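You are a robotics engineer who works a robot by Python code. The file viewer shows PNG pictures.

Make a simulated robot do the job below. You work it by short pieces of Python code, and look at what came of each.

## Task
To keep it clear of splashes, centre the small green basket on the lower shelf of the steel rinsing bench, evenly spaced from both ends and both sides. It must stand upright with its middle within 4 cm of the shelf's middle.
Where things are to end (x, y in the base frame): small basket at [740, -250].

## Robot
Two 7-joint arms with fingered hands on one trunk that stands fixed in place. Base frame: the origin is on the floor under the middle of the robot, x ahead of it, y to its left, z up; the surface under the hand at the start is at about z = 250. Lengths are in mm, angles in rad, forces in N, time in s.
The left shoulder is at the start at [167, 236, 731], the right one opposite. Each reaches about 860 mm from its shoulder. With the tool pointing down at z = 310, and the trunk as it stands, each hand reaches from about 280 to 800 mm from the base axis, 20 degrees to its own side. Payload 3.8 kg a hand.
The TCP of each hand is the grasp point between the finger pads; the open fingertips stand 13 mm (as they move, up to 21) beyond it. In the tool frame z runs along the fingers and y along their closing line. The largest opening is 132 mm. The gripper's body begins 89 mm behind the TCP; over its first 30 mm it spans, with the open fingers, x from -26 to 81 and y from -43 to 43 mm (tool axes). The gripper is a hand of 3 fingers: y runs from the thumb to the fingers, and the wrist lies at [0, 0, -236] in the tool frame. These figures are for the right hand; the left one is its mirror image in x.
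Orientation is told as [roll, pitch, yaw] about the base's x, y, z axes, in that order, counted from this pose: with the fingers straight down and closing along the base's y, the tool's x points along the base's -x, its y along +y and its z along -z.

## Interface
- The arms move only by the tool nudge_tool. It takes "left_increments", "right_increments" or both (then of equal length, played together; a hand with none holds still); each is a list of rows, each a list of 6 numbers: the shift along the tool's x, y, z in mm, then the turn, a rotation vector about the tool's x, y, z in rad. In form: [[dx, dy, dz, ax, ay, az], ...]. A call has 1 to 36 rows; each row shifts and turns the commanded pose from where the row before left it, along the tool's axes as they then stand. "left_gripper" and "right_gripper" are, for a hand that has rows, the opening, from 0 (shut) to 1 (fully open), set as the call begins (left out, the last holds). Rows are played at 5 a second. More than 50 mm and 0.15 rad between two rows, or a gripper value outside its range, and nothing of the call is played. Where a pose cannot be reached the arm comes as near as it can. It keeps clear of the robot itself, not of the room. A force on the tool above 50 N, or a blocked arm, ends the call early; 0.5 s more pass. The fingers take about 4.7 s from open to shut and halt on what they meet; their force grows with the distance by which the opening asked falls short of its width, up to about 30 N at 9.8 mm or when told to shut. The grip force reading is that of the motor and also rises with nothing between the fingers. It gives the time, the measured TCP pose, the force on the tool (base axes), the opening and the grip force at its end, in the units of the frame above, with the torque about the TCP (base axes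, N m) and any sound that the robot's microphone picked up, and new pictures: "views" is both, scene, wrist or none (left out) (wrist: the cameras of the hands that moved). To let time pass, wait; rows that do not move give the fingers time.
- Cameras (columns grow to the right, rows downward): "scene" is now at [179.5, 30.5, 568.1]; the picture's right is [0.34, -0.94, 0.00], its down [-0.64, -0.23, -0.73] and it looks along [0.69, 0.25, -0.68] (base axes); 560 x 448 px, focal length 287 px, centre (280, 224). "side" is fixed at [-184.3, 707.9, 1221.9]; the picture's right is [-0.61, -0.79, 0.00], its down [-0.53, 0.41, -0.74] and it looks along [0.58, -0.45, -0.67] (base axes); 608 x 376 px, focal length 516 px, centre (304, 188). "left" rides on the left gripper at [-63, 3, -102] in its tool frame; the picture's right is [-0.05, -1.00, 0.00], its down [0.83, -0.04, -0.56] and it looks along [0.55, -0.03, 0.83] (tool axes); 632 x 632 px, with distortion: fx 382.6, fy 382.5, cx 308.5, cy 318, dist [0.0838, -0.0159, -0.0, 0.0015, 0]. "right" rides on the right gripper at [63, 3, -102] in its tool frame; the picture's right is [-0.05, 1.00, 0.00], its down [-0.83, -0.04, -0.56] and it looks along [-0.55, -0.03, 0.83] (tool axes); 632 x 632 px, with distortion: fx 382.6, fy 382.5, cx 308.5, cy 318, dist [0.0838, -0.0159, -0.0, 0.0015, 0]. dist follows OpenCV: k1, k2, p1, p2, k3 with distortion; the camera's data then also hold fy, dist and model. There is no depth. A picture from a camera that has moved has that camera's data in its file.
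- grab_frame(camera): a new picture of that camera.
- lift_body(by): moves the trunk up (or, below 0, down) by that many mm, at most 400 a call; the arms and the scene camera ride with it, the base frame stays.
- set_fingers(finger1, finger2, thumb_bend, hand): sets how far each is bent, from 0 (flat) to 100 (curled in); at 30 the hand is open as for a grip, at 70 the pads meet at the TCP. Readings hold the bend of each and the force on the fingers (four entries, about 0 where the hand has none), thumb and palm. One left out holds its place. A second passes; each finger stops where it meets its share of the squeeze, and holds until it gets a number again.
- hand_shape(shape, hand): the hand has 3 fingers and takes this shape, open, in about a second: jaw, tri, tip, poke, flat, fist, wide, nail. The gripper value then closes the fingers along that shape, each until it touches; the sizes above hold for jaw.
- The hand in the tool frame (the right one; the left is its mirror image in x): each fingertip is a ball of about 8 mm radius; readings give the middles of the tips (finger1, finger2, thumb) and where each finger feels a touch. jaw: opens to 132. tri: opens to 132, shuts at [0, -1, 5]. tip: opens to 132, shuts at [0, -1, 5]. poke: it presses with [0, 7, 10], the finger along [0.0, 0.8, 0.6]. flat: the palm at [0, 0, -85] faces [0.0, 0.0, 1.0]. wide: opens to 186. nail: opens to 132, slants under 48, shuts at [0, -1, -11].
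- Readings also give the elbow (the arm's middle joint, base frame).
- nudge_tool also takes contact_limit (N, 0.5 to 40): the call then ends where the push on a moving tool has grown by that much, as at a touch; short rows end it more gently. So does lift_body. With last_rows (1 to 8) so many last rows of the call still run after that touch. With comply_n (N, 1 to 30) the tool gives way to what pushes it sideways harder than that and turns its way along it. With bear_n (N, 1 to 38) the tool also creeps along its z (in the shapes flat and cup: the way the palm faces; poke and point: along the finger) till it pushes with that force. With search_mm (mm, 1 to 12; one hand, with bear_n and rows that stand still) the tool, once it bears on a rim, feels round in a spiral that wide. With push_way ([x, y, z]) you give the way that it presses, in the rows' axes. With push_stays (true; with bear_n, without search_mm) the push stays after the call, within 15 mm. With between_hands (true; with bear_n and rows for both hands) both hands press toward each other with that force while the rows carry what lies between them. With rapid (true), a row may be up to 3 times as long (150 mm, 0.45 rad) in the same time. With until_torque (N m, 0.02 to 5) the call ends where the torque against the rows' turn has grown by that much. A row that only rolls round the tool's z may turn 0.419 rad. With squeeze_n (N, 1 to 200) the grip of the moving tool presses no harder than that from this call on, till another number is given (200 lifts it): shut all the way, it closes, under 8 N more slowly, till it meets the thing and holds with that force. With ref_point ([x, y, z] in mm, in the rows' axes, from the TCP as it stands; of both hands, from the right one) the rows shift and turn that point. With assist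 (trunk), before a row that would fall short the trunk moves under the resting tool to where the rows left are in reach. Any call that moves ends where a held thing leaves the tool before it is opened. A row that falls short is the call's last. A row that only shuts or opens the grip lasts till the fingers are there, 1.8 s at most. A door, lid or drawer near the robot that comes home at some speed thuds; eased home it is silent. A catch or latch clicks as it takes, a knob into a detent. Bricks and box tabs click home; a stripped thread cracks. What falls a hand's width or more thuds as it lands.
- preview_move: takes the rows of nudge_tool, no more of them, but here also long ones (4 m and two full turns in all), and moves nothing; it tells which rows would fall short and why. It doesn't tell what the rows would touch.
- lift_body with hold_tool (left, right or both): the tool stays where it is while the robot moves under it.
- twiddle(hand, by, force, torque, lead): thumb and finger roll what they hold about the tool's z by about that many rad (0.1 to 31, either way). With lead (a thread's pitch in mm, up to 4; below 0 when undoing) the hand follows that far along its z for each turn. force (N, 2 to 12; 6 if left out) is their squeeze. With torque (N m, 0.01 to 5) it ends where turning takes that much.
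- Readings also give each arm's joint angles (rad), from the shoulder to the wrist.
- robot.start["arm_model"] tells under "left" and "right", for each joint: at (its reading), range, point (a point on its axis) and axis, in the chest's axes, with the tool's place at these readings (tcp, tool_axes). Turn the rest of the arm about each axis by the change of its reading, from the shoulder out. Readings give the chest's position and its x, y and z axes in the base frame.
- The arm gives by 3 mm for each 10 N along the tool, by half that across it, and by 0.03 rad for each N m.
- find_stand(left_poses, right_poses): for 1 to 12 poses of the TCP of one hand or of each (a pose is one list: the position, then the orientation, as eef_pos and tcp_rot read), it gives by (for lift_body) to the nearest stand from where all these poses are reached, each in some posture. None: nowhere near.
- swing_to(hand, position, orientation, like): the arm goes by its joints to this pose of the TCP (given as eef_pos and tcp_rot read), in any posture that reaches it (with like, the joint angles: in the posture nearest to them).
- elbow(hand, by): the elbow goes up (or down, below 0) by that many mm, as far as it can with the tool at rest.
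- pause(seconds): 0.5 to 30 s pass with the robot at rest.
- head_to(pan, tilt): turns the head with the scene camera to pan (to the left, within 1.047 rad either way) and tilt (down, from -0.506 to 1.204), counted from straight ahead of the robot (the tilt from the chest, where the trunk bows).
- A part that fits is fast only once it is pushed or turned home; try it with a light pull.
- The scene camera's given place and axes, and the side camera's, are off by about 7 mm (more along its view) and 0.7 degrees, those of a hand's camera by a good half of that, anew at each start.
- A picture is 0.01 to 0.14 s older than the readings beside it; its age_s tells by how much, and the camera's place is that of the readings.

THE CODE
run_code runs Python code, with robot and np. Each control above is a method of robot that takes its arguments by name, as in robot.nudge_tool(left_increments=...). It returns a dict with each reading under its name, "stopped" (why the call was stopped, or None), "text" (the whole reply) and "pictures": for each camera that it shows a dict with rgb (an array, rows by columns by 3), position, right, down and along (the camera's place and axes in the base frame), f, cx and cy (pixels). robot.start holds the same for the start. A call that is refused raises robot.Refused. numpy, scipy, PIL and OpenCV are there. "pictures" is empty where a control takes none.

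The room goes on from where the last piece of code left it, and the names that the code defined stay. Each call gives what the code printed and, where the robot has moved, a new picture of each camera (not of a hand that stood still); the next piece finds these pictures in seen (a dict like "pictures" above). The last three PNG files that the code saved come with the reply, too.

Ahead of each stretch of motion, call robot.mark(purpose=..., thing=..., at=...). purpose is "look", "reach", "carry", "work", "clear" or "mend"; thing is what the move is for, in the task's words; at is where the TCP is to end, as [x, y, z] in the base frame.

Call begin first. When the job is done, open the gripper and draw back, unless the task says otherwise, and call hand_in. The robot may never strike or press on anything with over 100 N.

Request:
begin()

```text
The code runs in /workdir/runs/start0.
time: 0.0
left_eef_pos: [567.2, 188.3, 520.8]
left_tcp_rot: [0.0, 0.0, -0.001]
left_force: [0.6, -0.5, 0.3]
left_ft_torque: [0.04, 0.01, 0.02]
left_opening: 131.6
left_grasp_force: 0.1
left_shape: jaw
left_bend: [30.0, 30.0, 30.0]
left_finger forces: [0.0, 0.0, 0.0, 0.0, 0.0, 0.1]
left_fingertips: [[-12.3, 73.9, 4.6], [13.1, 74.4, 4.8], [-0.4, -74.9, 3.5]]
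left_joint angles: [1.754, 1.089, -0.616, 1.915, -1.747, 1.96, -0.468]
left_elbow: [416.0, 424.3, 647.6]
right_eef_pos: [527.1, -301.6, 481.2]
right_tcp_rot: [-0.003, 0.001, 0.001]
right_force: [-0.9, -1.2, 0.6]
right_ft_torque: [0.03, 0.02, -0.02]
right_opening: 132.1
right_grasp_force: 0.0
right_shape: jaw
right_bend: [30.0, 30.0, 30.0]
right_finger forces: [0.0, 0.0, 0.0, 0.0, 0.0, 0.0]
right_fingertips: [[12.5, 73.8, 5.1], [-11.4, 74.1, 4.9], [0.3, -74.9, 3.4]]
right_joint angles: [1.311, 1.361, -0.318, 2.049, 1.408, -1.82, -0.682]
right_elbow: [327.6, -507.8, 648.3]
trunk travel left (down, up): [-47.0, 434.0]
chest position: [122.9, -1.0, 744.6]
chest axes: [[0.6809, 0.0, -0.7324], [0.0, 1.0, 0.0], [0.7324, 0.0, 0.6809]]
head pan, tilt: [0.349, 0.747]
at 0 s; pictures: scene, right, left, side
```

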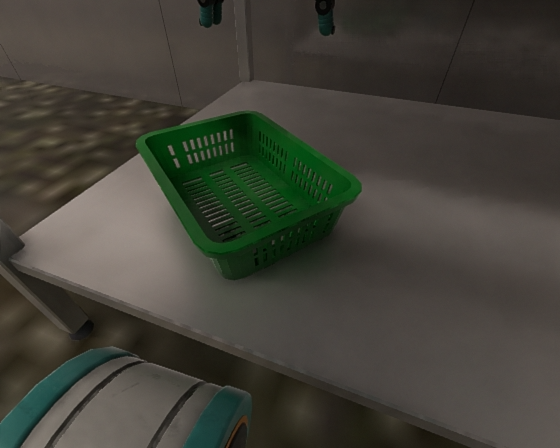

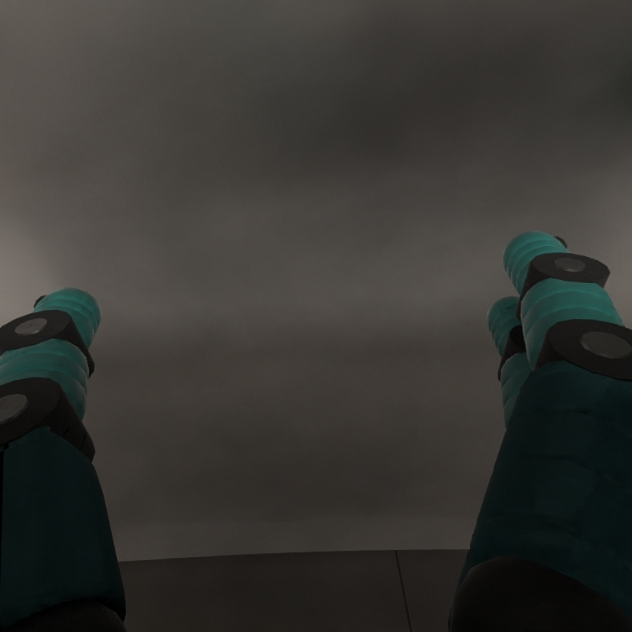

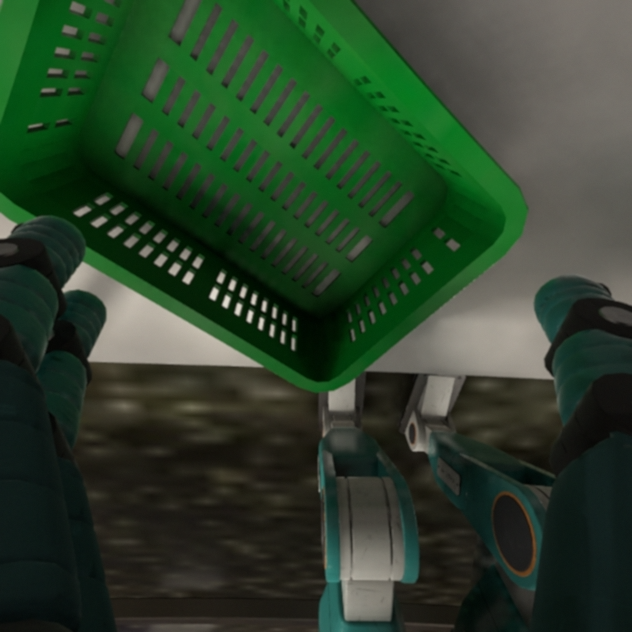

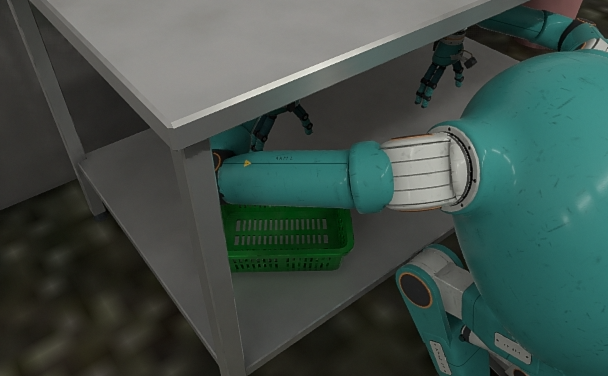

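```python
from PIL import Image
import cv2
S=robot.start
print(S.keys())
for k,p in S['pictures'].items():
    print(k,{a:(b if a!='rgb' else b.shape) for a,b in p.items()})
print(S['arm_model'])
def save(p,name,sc=2,box=None,gain=1.0):
    im=np.clip(p['rgb'].astype(float)*gain,0,255).astype(np.uint8)
    im=Image.fromarray(im)
    if box: im=im.crop(box)
    im=im.resize((int(im.width*sc),int(im.height*sc)),Image.BICUBIC); im.save(name)
P=S['pictures']
save(P['scene'],'a.png',2.5,gain=1.6);save(P['side'],'b.png',2.5,gain=1.3);save(P['left'],'c.png',2,gain=1.2)
```

```text
dict_keys(['stopped', 'text', 'time', 'left_eef_pos', 'left_tcp_rot', 'left_force', 'left_ft_torque', 'left_opening', 'left_grasp_force', 'left_shape', 'left_bend', 'left_finger forces', 'left_fingertips', 'left_joint angles', 'left_elbow', 'right_eef_pos', 'right_tcp_rot', 'right_force', 'right_ft_torque', 'right_opening', 'right_grasp_force', 'right_shape', 'right_bend', 'right_finger forces', 'right_fingertips', 'right_joint angles', 'right_elbow', 'trunk travel left (down, up)', 'chest position', 'chest axes', 'head pan, tilt', 'pictures', 'arm_model'])
scene {'position': array([179.5,  30.5, 568.1]), 'right': array([ 0.3424, -0.9396,  0.    ]), 'down': array([-0.6384, -0.2326, -0.7337]), 'along': array([ 0.6894,  0.2512, -0.6795]), 'f': 286.8, 'cx': 280.0, 'cy': 224.0, 'age_s': 0.029, 'rgb': (448, 560, 3)}
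right {'position': array([ 465.8, -298.9,  582.9]), 'right': array([ 0.052 ,  0.9987, -0.0011]), 'down': array([ 0.8302, -0.0426,  0.5558]), 'along': array([ 0.555 , -0.0299, -0.8312]), 'f': 382.6, 'cx': 308.5, 'cy': 318.0, 'fy': 382.5, 'dist': array([ 0.0838, -0.0159, -0.    ,  0.0015,  0.    ]), 'model': 'radial', 'age_s': 0.037, 'rgb': (632, 632, 3)}
left {'position': array([632.9, 191.5, 622.5]), 'right': array([ 0.0516, -0.9986, -0.0016]), 'down': array([-0.8305, -0.0437,  0.5552]), 'along': array([-0.5545, -0.0273, -0.8317]), 'f': 382.6, 'cx': 308.5, 'cy': 318.0, 'fy': 382.5, 'dist': array([ 0.0838, -0.0159, -0.    ,  0.0015,  0.    ]), 'model': 'radial', 'age_s': 0.023, 'rgb': (632, 632, 3)}
side {'position': array([-184.3,  707.9, 1221.9]), 'right': array([-0.6128, -0.7902,  0.    ]), 'down': array([-0.5315,  0.4121, -0.7401]), 'along': array([ 0.5848, -0.4535, -0.6725]), 'f': 516.5, 'cx': 304.0, 'cy': 188.0, 'age_s': 0.017, 'rgb': (376, 608, 3)}
{'left': {'at': [1.75388, 1.08978, -0.6161, 1.91445, -1.7476, 1.95983, -0.4681], 'range': [[-1.15192, 2.96706], [-0.40143, 2.56563], [-2.56563, 2.56563], [0.03491, 2.51327], [-2.86234, 2.86234], [-2.00713, 2.00713], [-3.00197, 3.00197]], 'point': [[20.0, 173.9, 0.0], [40.1, 235.8, 23.0], [107.0, 297.7, 55.2], [270.8, 423.1, 151.4], [293.2, 355.9, 221.5], [294.6, 188.7, 335.6], [334.9, 188.8, 298.2]], 'axis': [[0.0, -0.9553, -0.2955], [-0.1821, -0.2906, 0.9394], [-0.6923, -0.6405, -0.3324], [0.6752, -0.4123, -0.6117], [-0.0066, 0.8259, -0.5638], [0.6074, 0.4512, 0.6538], [-0.7325, -0.0003, 0.6808]], 'slides': [False, False, False, False, False, False, False], 'tcp': [467.7, 188.8, 174.7], 'tool_axes': [[-0.6808, -0.0001, -0.7325], [-0.0003, 1.0, 0.0001], [0.7325, 0.0003, -0.6808]]}, 'right': {'at': [1.31004, 1.36153, -0.31835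, 2.04902, 1.40935, -1.82055, -0.68207], 'range': [[-1.15192, 2.96706], [-0.40143, 2.56563], [-2.56563, 2.56563], [0.03491, 2.51327], [-2.86234, 2.86234], [-2.00713, 2.00713], [-3.00197, 3.00197]], 'point': [[20.0, -173.9, 0.0], [39.7, -238.4, 14.5], [85.3, -322.7, 27.8], [206.6, -507.6, 81.6], [248.3, -453.4, 154.2], [295.8, -301.1, 278.6], [336.1, -301.2, 241.2]], 'axis': [[0.0, -0.9553, 0.2955], [-0.2577, -0.2855, -0.9231], [0.471, -0.8713, 0.138], [-0.7206, -0.2898, 0.6299], [0.235, 0.7526, 0.6151], [0.528, -0.6301, 0.5694], [0.7327, -0.001, -0.6806]], 'slides': [False, False, False, False, False, False, False], 'tcp': [469.0, -301.4, 117.8], 'tool_axes': [[-0.6806, -0.0004, -0.7327], [0.0005, 1.0, -0.001], [0.7327, -0.001, -0.6806]]}}
at 0 s; pictures: a.png, b.png, c.png
```

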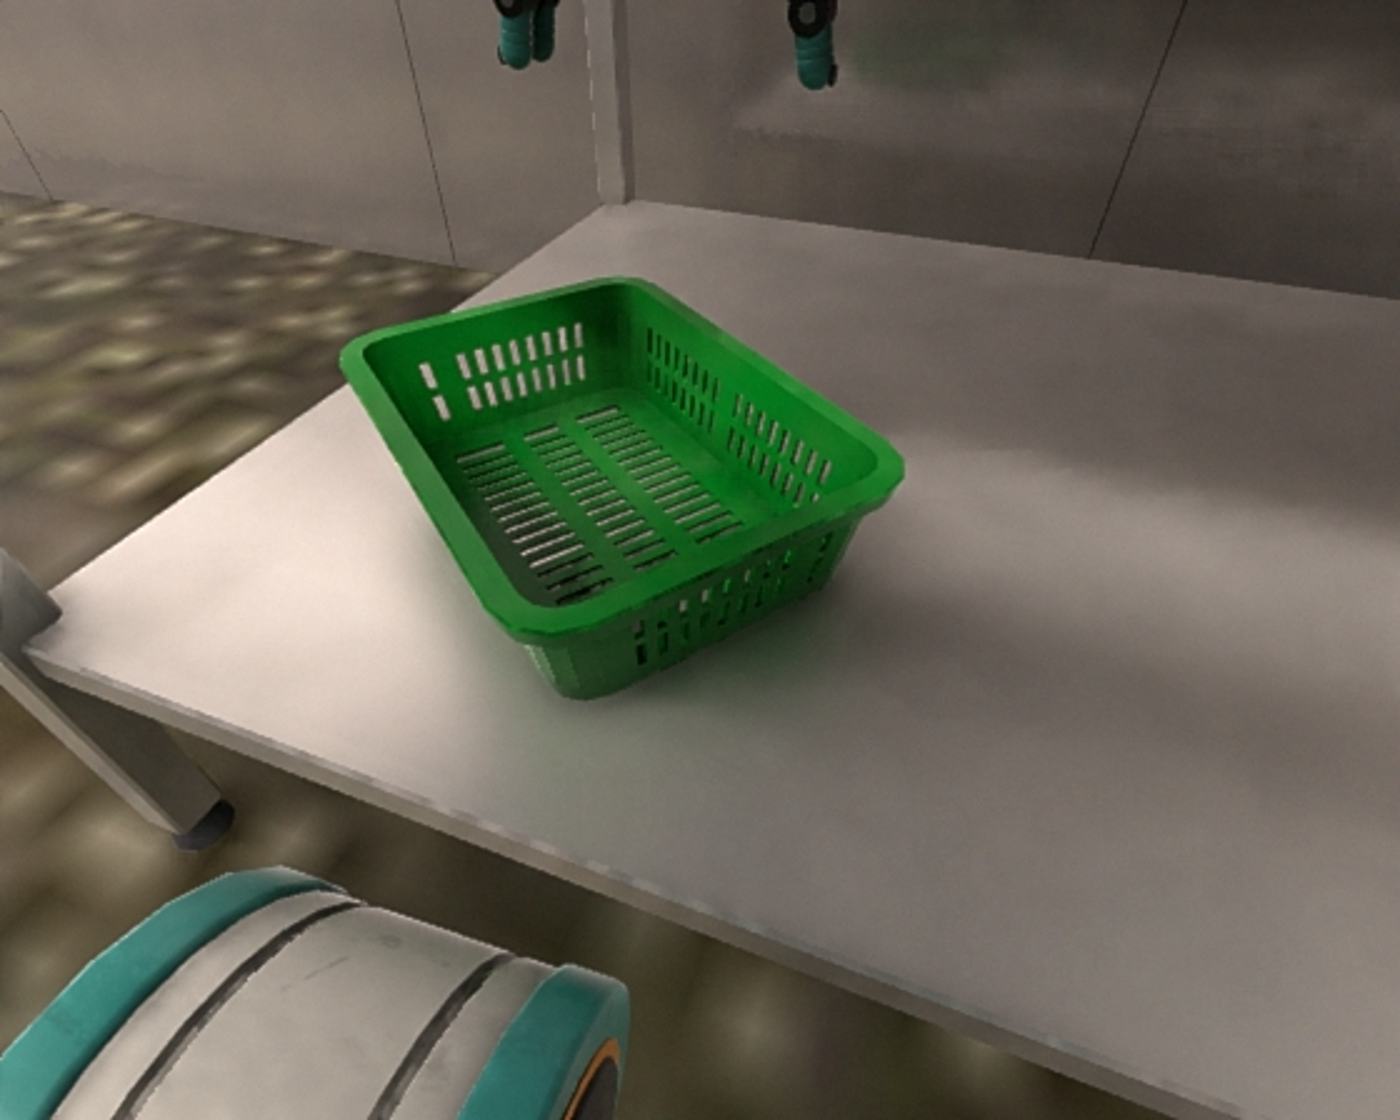

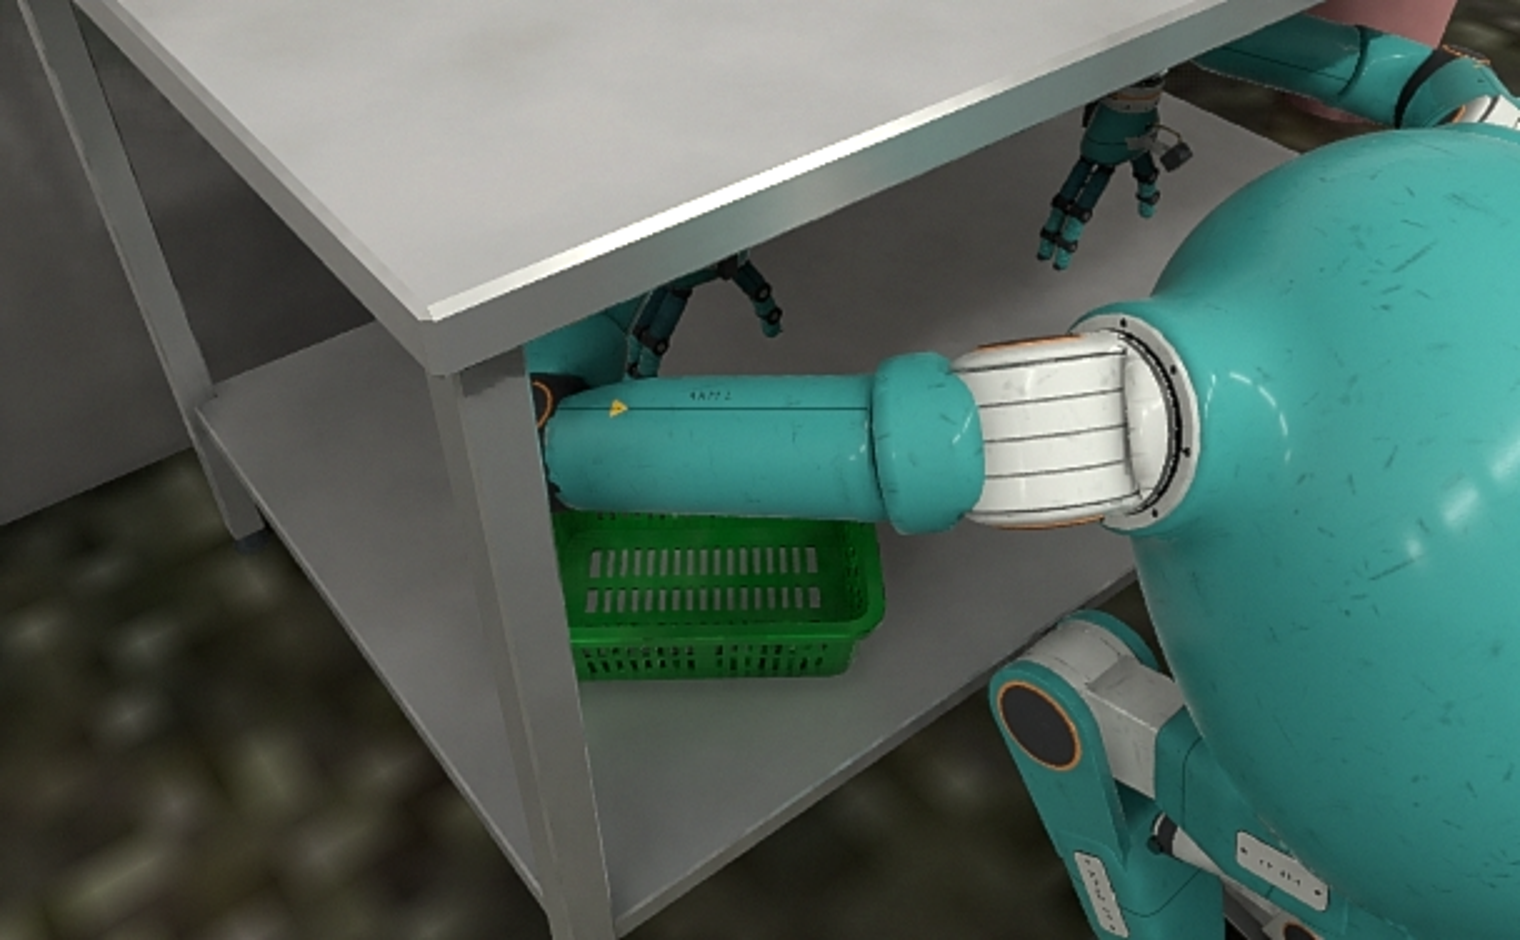

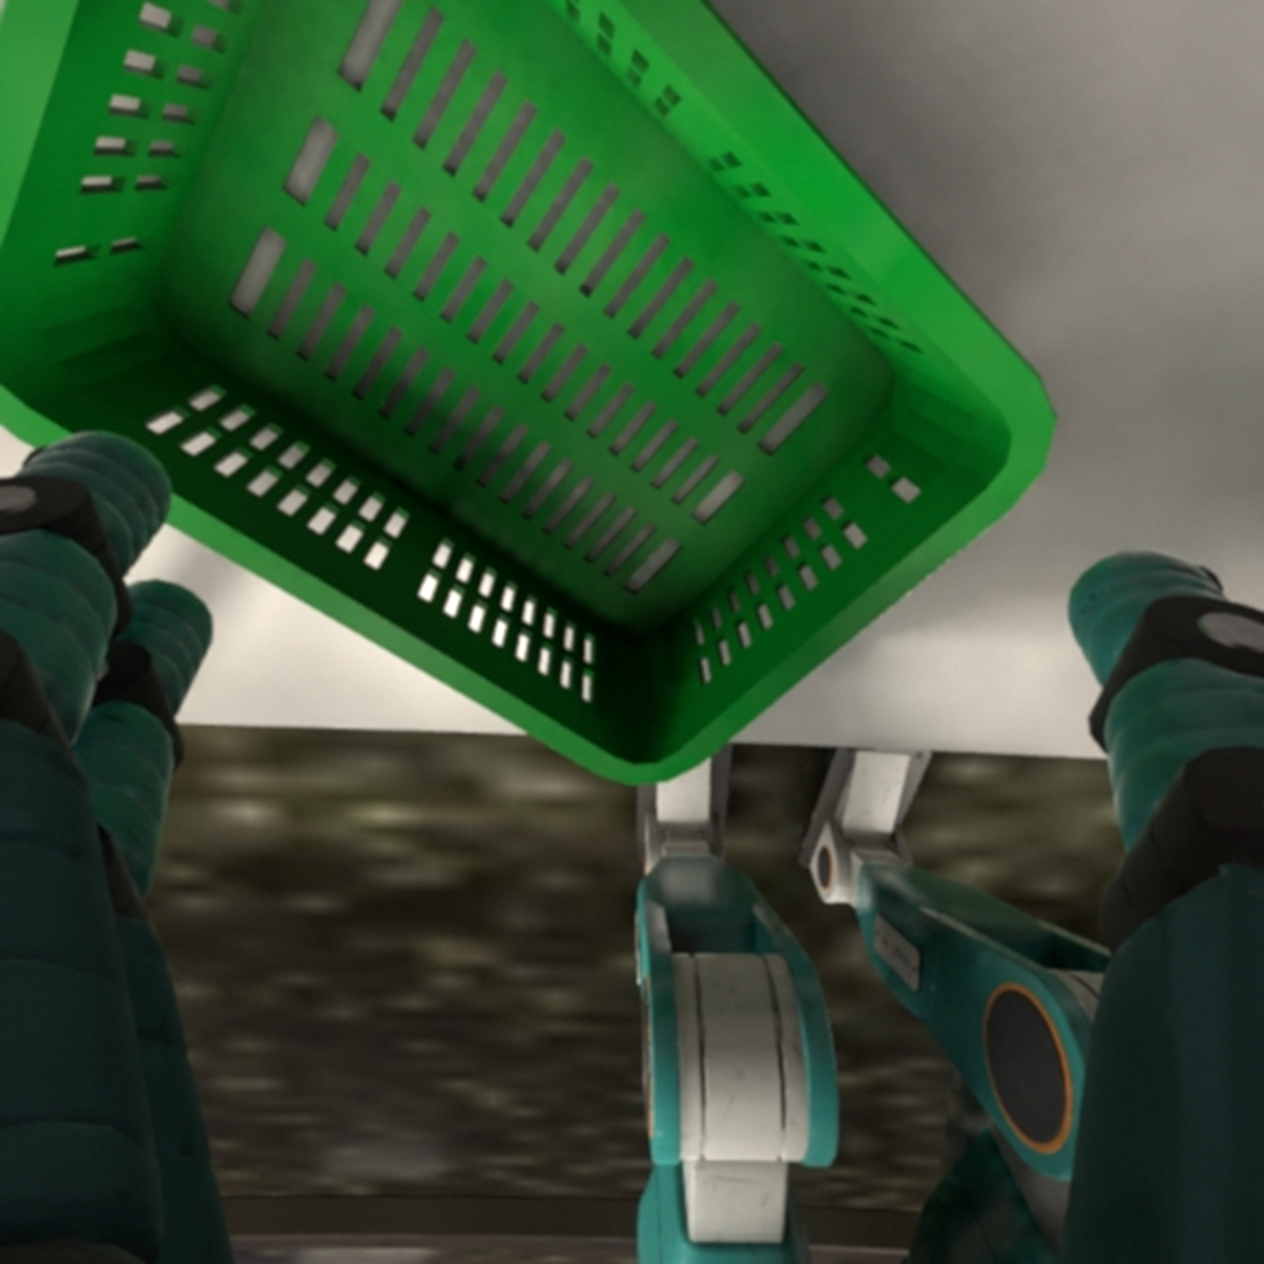

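```python
def ray(p,u,v):
    if 'dist' in p:
        K=np.array([[p['f'],0,p['cx']],[0,p['fy'],p['cy']],[0,0,1]])
        x,y=cv2.undistortPoints(np.array([[[u,v]]],float),K,np.array(p['dist']))[0,0]
    else: x,y=(u-p['cx'])/p['f'],(v-p['cy'])/p['f']
    d=p['along']+x*p['right']+y*p['down']; return np.array(p['position']),d/np.linalg.norm(d)
def onz(p,u,v,z):
    o,d=ray(p,u,v); return o+d*(z-o[2])/d[2]
def onax(p,u,v,ax,z):
    o,d=ray(p,u,v); return o+d*(z-o[ax])/d[ax]
def tri(*rs):
    A=np.zeros((3,3));b=np.zeros(3)
    for o,d in rs:
        M=np.eye(3)-np.outer(d,d);A+=M;b+=M@o
    x=np.linalg.solve(A,b); return x.round(1),[round(float(np.linalg.norm(np.cross(x-o,d))),1) for o,d in rs]
def proj(p,X):
    X=np.atleast_2d(X)-p['position']; c=np.stack([X@p['right'],X@p['down'],X@p['along']],1)
    if 'dist' in p:
        K=np.array([[p['f'],0,p['cx']],[0,p['fy'],p['cy']],[0,0,1]])
        return cv2.projectPoints(c,np.zeros(3),np.zeros(3),K,np.array(p['dist']))[0][:,0]
    return np.stack([p['cx']+p['f']*c[:,0]/c[:,2],p['cy']+p['f']*c[:,1]/c[:,2]],1)
sc,sd,lf,rt=P['scene'],P['side'],P['left'],P['right']
print('near corner',tri(ray(sc,545/2.5,634/2.5),ray(lf,648/2,783/2),ray(sd,880/2.5,620/2.5)))
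print('right corner',tri(ray(sc,903/2.5,466/2.5),ray(lf,1052/2,425/2)))
print('slot',tri(ray(sc,598/2.5,414/2.5),ray(lf,372/2,36/2)))
print('slot',tri(ray(sc,540/2.5,434/2.5),ray(lf,311/2,160/2)))
print('slot',tri(ray(sc,480/2.5,456/2.5),ray(lf,258/2,272/2)))
print('wall slot',tri(ray(sc,428/2.5,376/2.5),ray(lf,72/2,255/2)))
print('shelf scene')
for uv in [(25,652),(600,870),(1290,1118),(60,590),(600,210),(640,201),(1398,298)]:
    print(uv,onz(sc,uv[0]/2.5,uv[1]/2.5,250).round())
print('shelf left')
for uv in [(180,724),(530,735),(1100,758)]:
    print(uv,onz(lf,uv[0]/2,uv[1]/2,250).round())
print('shelf right')
for uv in [(125,561),(300,553),(465,549)]:
    print(uv,onz(rt,uv[0],uv[1],250).round())
print('shelf side')
for uv in [(197,408),(540,893),(615,920),(1135,570),(370,322),(1170,92),(1298,152)]:
    print(uv,onz(sd,uv[0]/2.5,uv[1]/2.5,250).round())
```

```text
near corner (array([351.7, 159.1, 340.5]), [5.9, 4.2, 7.4])
right corner (array([541.1,  30.8, 330. ]), [7.2, 7.2])
slot (array([647.2, 288.9, 246.5]), [3.5, 3.5])
slot (array([606.4, 320.9, 243.9]), [4.4, 4.4])
slot (array([563.3, 351.5, 242.8]), [3.5, 3.5])
wall slot (array([574.4, 392.5, 299.3]), [2.1, 2.1])
shelf scene
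(25, 652) [297. 485. 250.]
(600, 870) [296. 120. 250.]
(1290, 1118) [ 300. -148.  250.]
(60, 590) [339. 514. 250.]
(600, 210) [1123.  521.  250.]
(640, 201) [1179.  485.  250.]
(1398, 298) [1151. -417.  250.]
shelf left
(180, 724) [305. 446. 250.]
(530, 735) [306. 231. 250.]
(1100, 758) [ 308. -130.  250.]
shelf right
(125, 561) [1168. -648.  250.]
(300, 553) [1166. -351.  250.]
(465, 549) [1159.  -78.  250.]
shelf side
(197, 408) [1155.  511.  250.]
(540, 893) [363. 513. 250.]
(615, 920) [305. 477. 250.]
(1135, 570) [ 303. -159.  250.]
(370, 322) [1190.  274.  250.]
(1170, 92) [  979. -1051.   250.]
(1298, 152) [  728. -1045.   250.]
at 0 s; pictures: none, as the robot has not moved
```

```python
print('top')
for uv in [(432,320),(445,372),(1310,10),(1200,0)]:
    print(uv,[onax(sd,uv[0]/2.5,uv[1]/2.5,0,x).round() for x in (280,300)])
for uv in [(432,320),(430,372),(72,0),(125,0)]:
    print(uv,[onax(sd,uv[0]/2.5,uv[1]/2.5,1,x).round() for x in (520,540)])
# rectified views
def ortho(p,z,x0=250,x1=850,y0=-80,y1=520,s=1.5,gain=1.4):
    xs=np.arange(x1,x0,-1/s);ys=np.arange(y1,y0,-1/s)
    X,Y=np.meshgrid(xs,ys,indexing='ij')
    uv=proj(p,np.stack([X.ravel(),Y.ravel(),np.full(X.size,z)],1)).reshape(*X.shape,2).astype(np.float32)
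    im=cv2.remap(p['rgb'],uv[...,0],uv[...,1],cv2.INTER_CUBIC)
    im=np.clip(im*gain,0,255).astype(np.uint8)
    for x in range(int(np.ceil(x0/50)*50),x1,50):
        r=int((x1-x)*s);cv2.line(im,(0,r),(im.shape[1],r),(255,255,0),1) if x%100==0 else None;cv2.putText(im,str(x),(2,r-2),0,.4,(255,0,0),1)
    for y in range(int(np.ceil(y0/50)*50),y1,50):
        c=int((y1-y)*s);cv2.line(im,(c,0),(c,im.shape[0]),(255,255,0),1) if y%100==0 else None;cv2.putText(im,str(y),(c+2,12),0,.4,(255,0,0),1)
    return im
Image.fromarray(ortho(sc,338,gain=1.8)).save('a.png');Image.fromarray(ortho(lf,338)).save('b.png');Image.fromarray(ortho(sd,338)).save('c.png')
```

```text
top
(432, 320) [array([280., 534., 882.]), array([300., 526., 868.])]
(445, 372) [array([280., 533., 852.]), array([300., 525., 837.])]
(1310, 10) [array([ 280., -140.,  852.]), array([ 300., -176.,  836.])]
(1200, 0) [array([280.,  -4., 893.]), array([300., -34., 879.])]
(432, 320) [array([317., 520., 855.]), array([264., 540., 894.])]
(430, 372) [array([335., 520., 812.]), array([280., 540., 856.])]
(72, 0) [array([953., 520., 807.]), array([832., 540., 851.])]
(125, 0) [array([760., 520., 869.]), array([659., 540., 907.])]
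at 0 s; pictures: a.png, b.png, c.png
```

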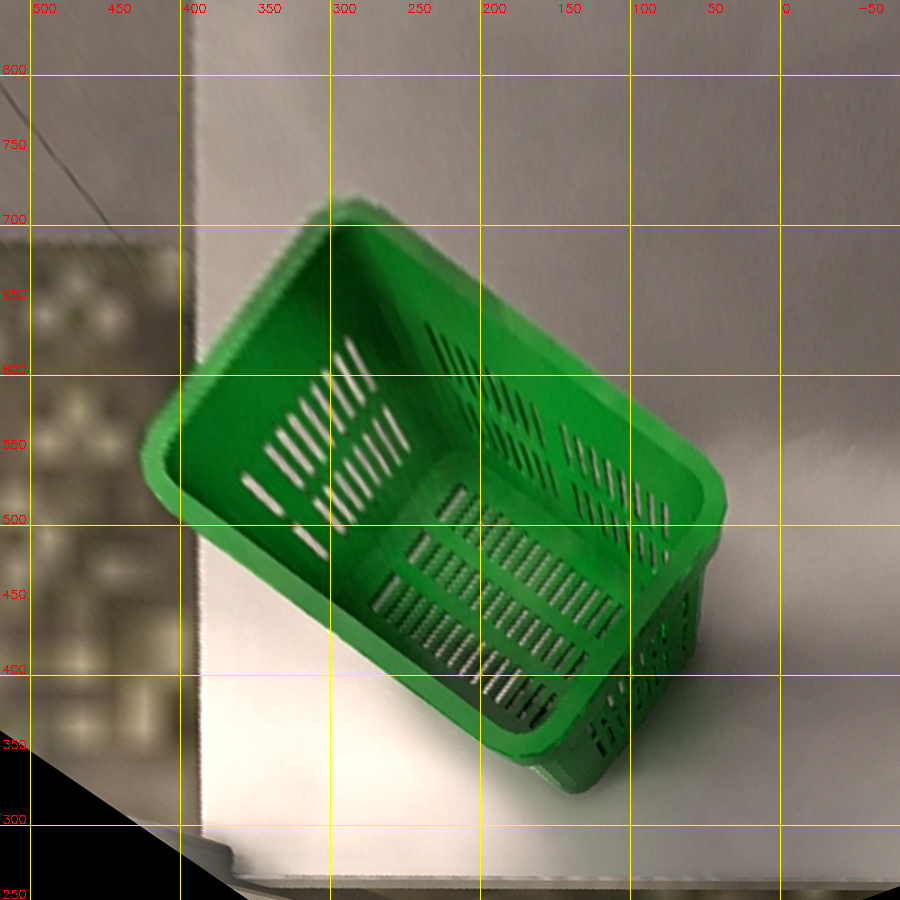

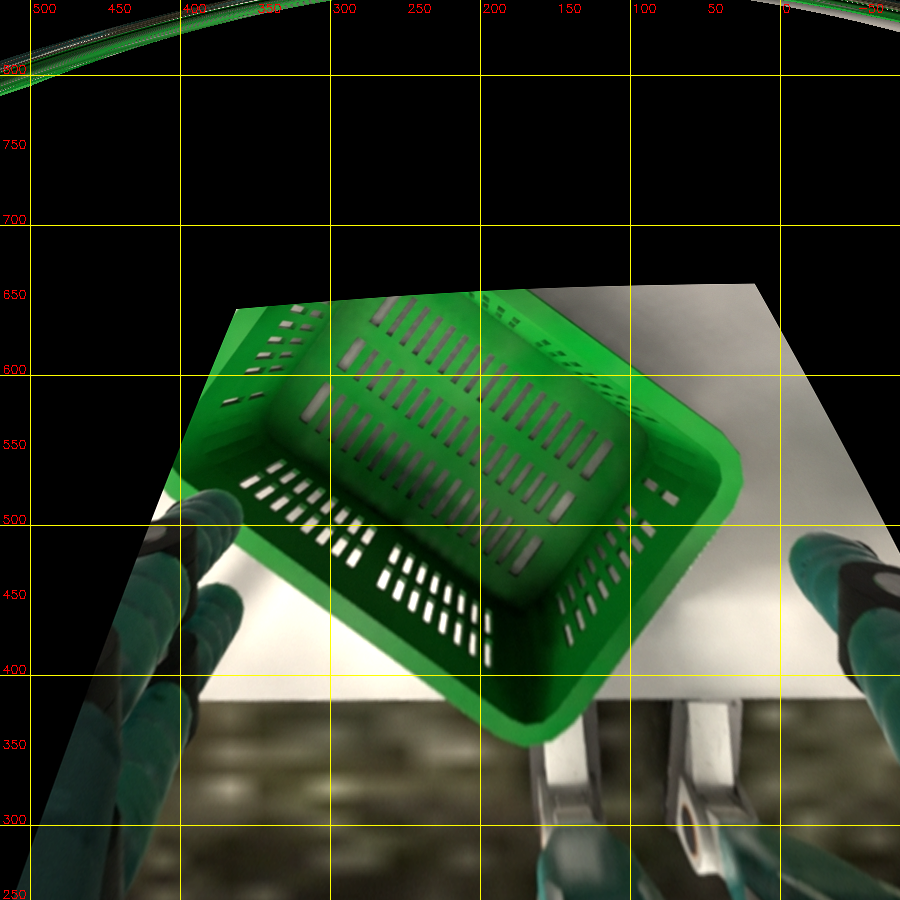

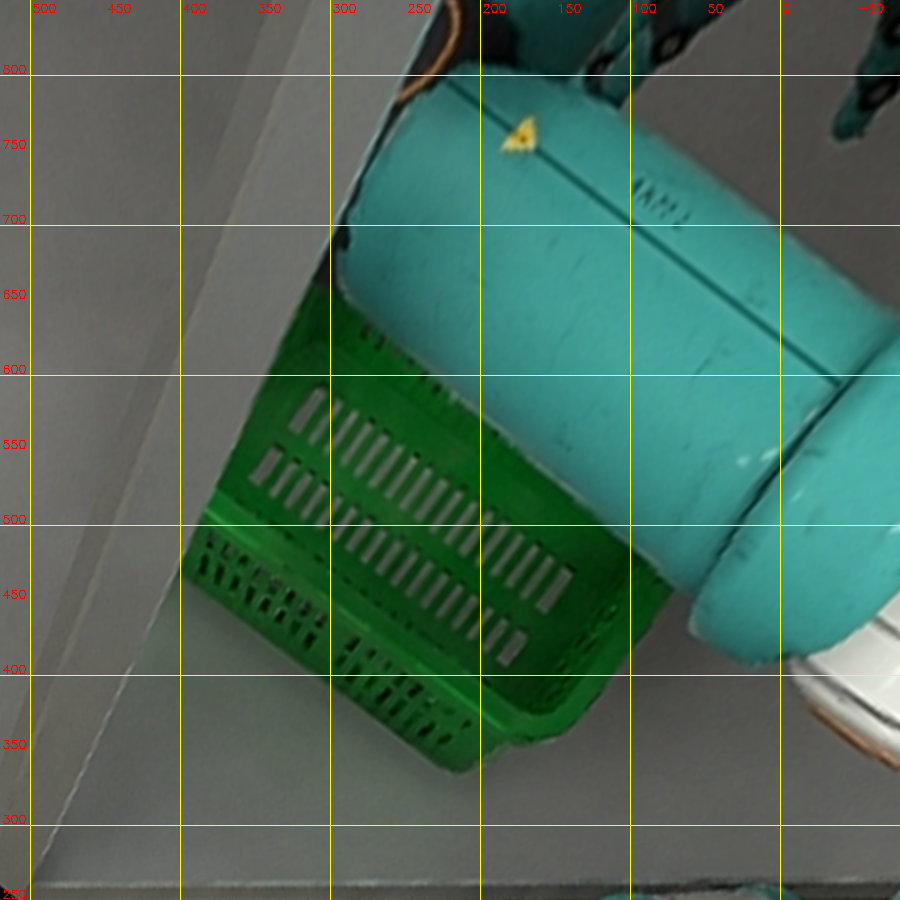

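```python
from scipy.spatial.transform import Rotation as Ro, Slerp
from scipy.optimize import least_squares
R0=np.diag([-1.,1,-1])
def Rof(rpy): return Ro.from_euler('xyz',rpy).as_matrix()@R0
def rpy(R): return Ro.from_matrix(R@R0.T).as_euler('xyz')
def Rt(yaw,tilt): # tilt>0: fingers point toward the thumb side
    return Ro.from_euler('z',yaw,degrees=True).as_matrix()@Ro.from_euler('x',-tilt,degrees=True).as_matrix()@R0
def rows_from(poses):
    out=[]
    for (p0,Ra),(p1,Rb) in zip(poses[:-1],poses[1:]):
        out.append([float(v) for v in np.r_[Ra.T@(np.array(p1)-p0),Ro.from_matrix(Ra.T@Rb).as_rotvec()]])
    return out
pL=np.array(S['left_eef_pos']);RL=Rof(S['left_tcp_rot'])
pR=np.array(S['right_eef_pos']);RR=Rof(S['right_tcp_rot'])
Rg=Rt(53,18);print(Rg.round(2))
r=robot.preview_move(left_increments=rows_from([(pL,RL),(np.array([430,305,400.]),Rg),(np.array([452,288,315.]),Rg),(np.array([452,288,355.]),Rg),(np.array([652,-184,355.]),Rg),(np.array([652,-184,315.]),Rg)]))
print(r)
Rg2=Rt(-37,-12)
r=robot.preview_move(right_increments=rows_from([(pR,RR),(np.array([435,85,400.]),Rg2),(np.array([445,95,315.]),Rg2),(np.array([445,95,355.]),Rg2),(np.array([645,-377,355.]),Rg2),(np.array([645,-377,315.]),Rg2)]))
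print(r)
save(sc,'a.png',5,box=(125,100,375,290),gain=2.0);save(sd,'b.png',7,box=(210,190,370,290),gain=2);save(lf,'c.png',4,box=(260,130,560,410),gain=1.5)
```

```text
[[-0.6  -0.76  0.25]
 [-0.8   0.57 -0.19]
 [ 0.   -0.31 -0.95]]
{'stopped': None, 'text': 'every row is in reach\nleft fingertips at the last pose, as now bent (base frame): [[607.0, -132.0, 287.0], [593.0, -152.0, 287.0], [713.0, -227.0, 334.0]]', 'every row is in reach': '', 'left fingertips at the last pose, as now bent (base frame)': [[607.0, -132.0, 287.0], [593.0, -152.0, 287.0], [713.0, -227.0, 334.0]], 'pictures': {}}
{'stopped': None, 'text': 'every row is in reach\nright fingertips at the last pose, as now bent (base frame): [[681.0, -311.0, 325.0], [701.0, -325.0, 325.0], [603.0, -434.0, 295.0]]', 'every row is in reach': '', 'right fingertips at the last pose, as now bent (base frame)': [[681.0, -311.0, 325.0], [701.0, -325.0, 325.0], [603.0, -434.0, 295.0]], 'pictures': {}}
at 0 s; pictures: scene, side, a.png, b.png, c.png
```

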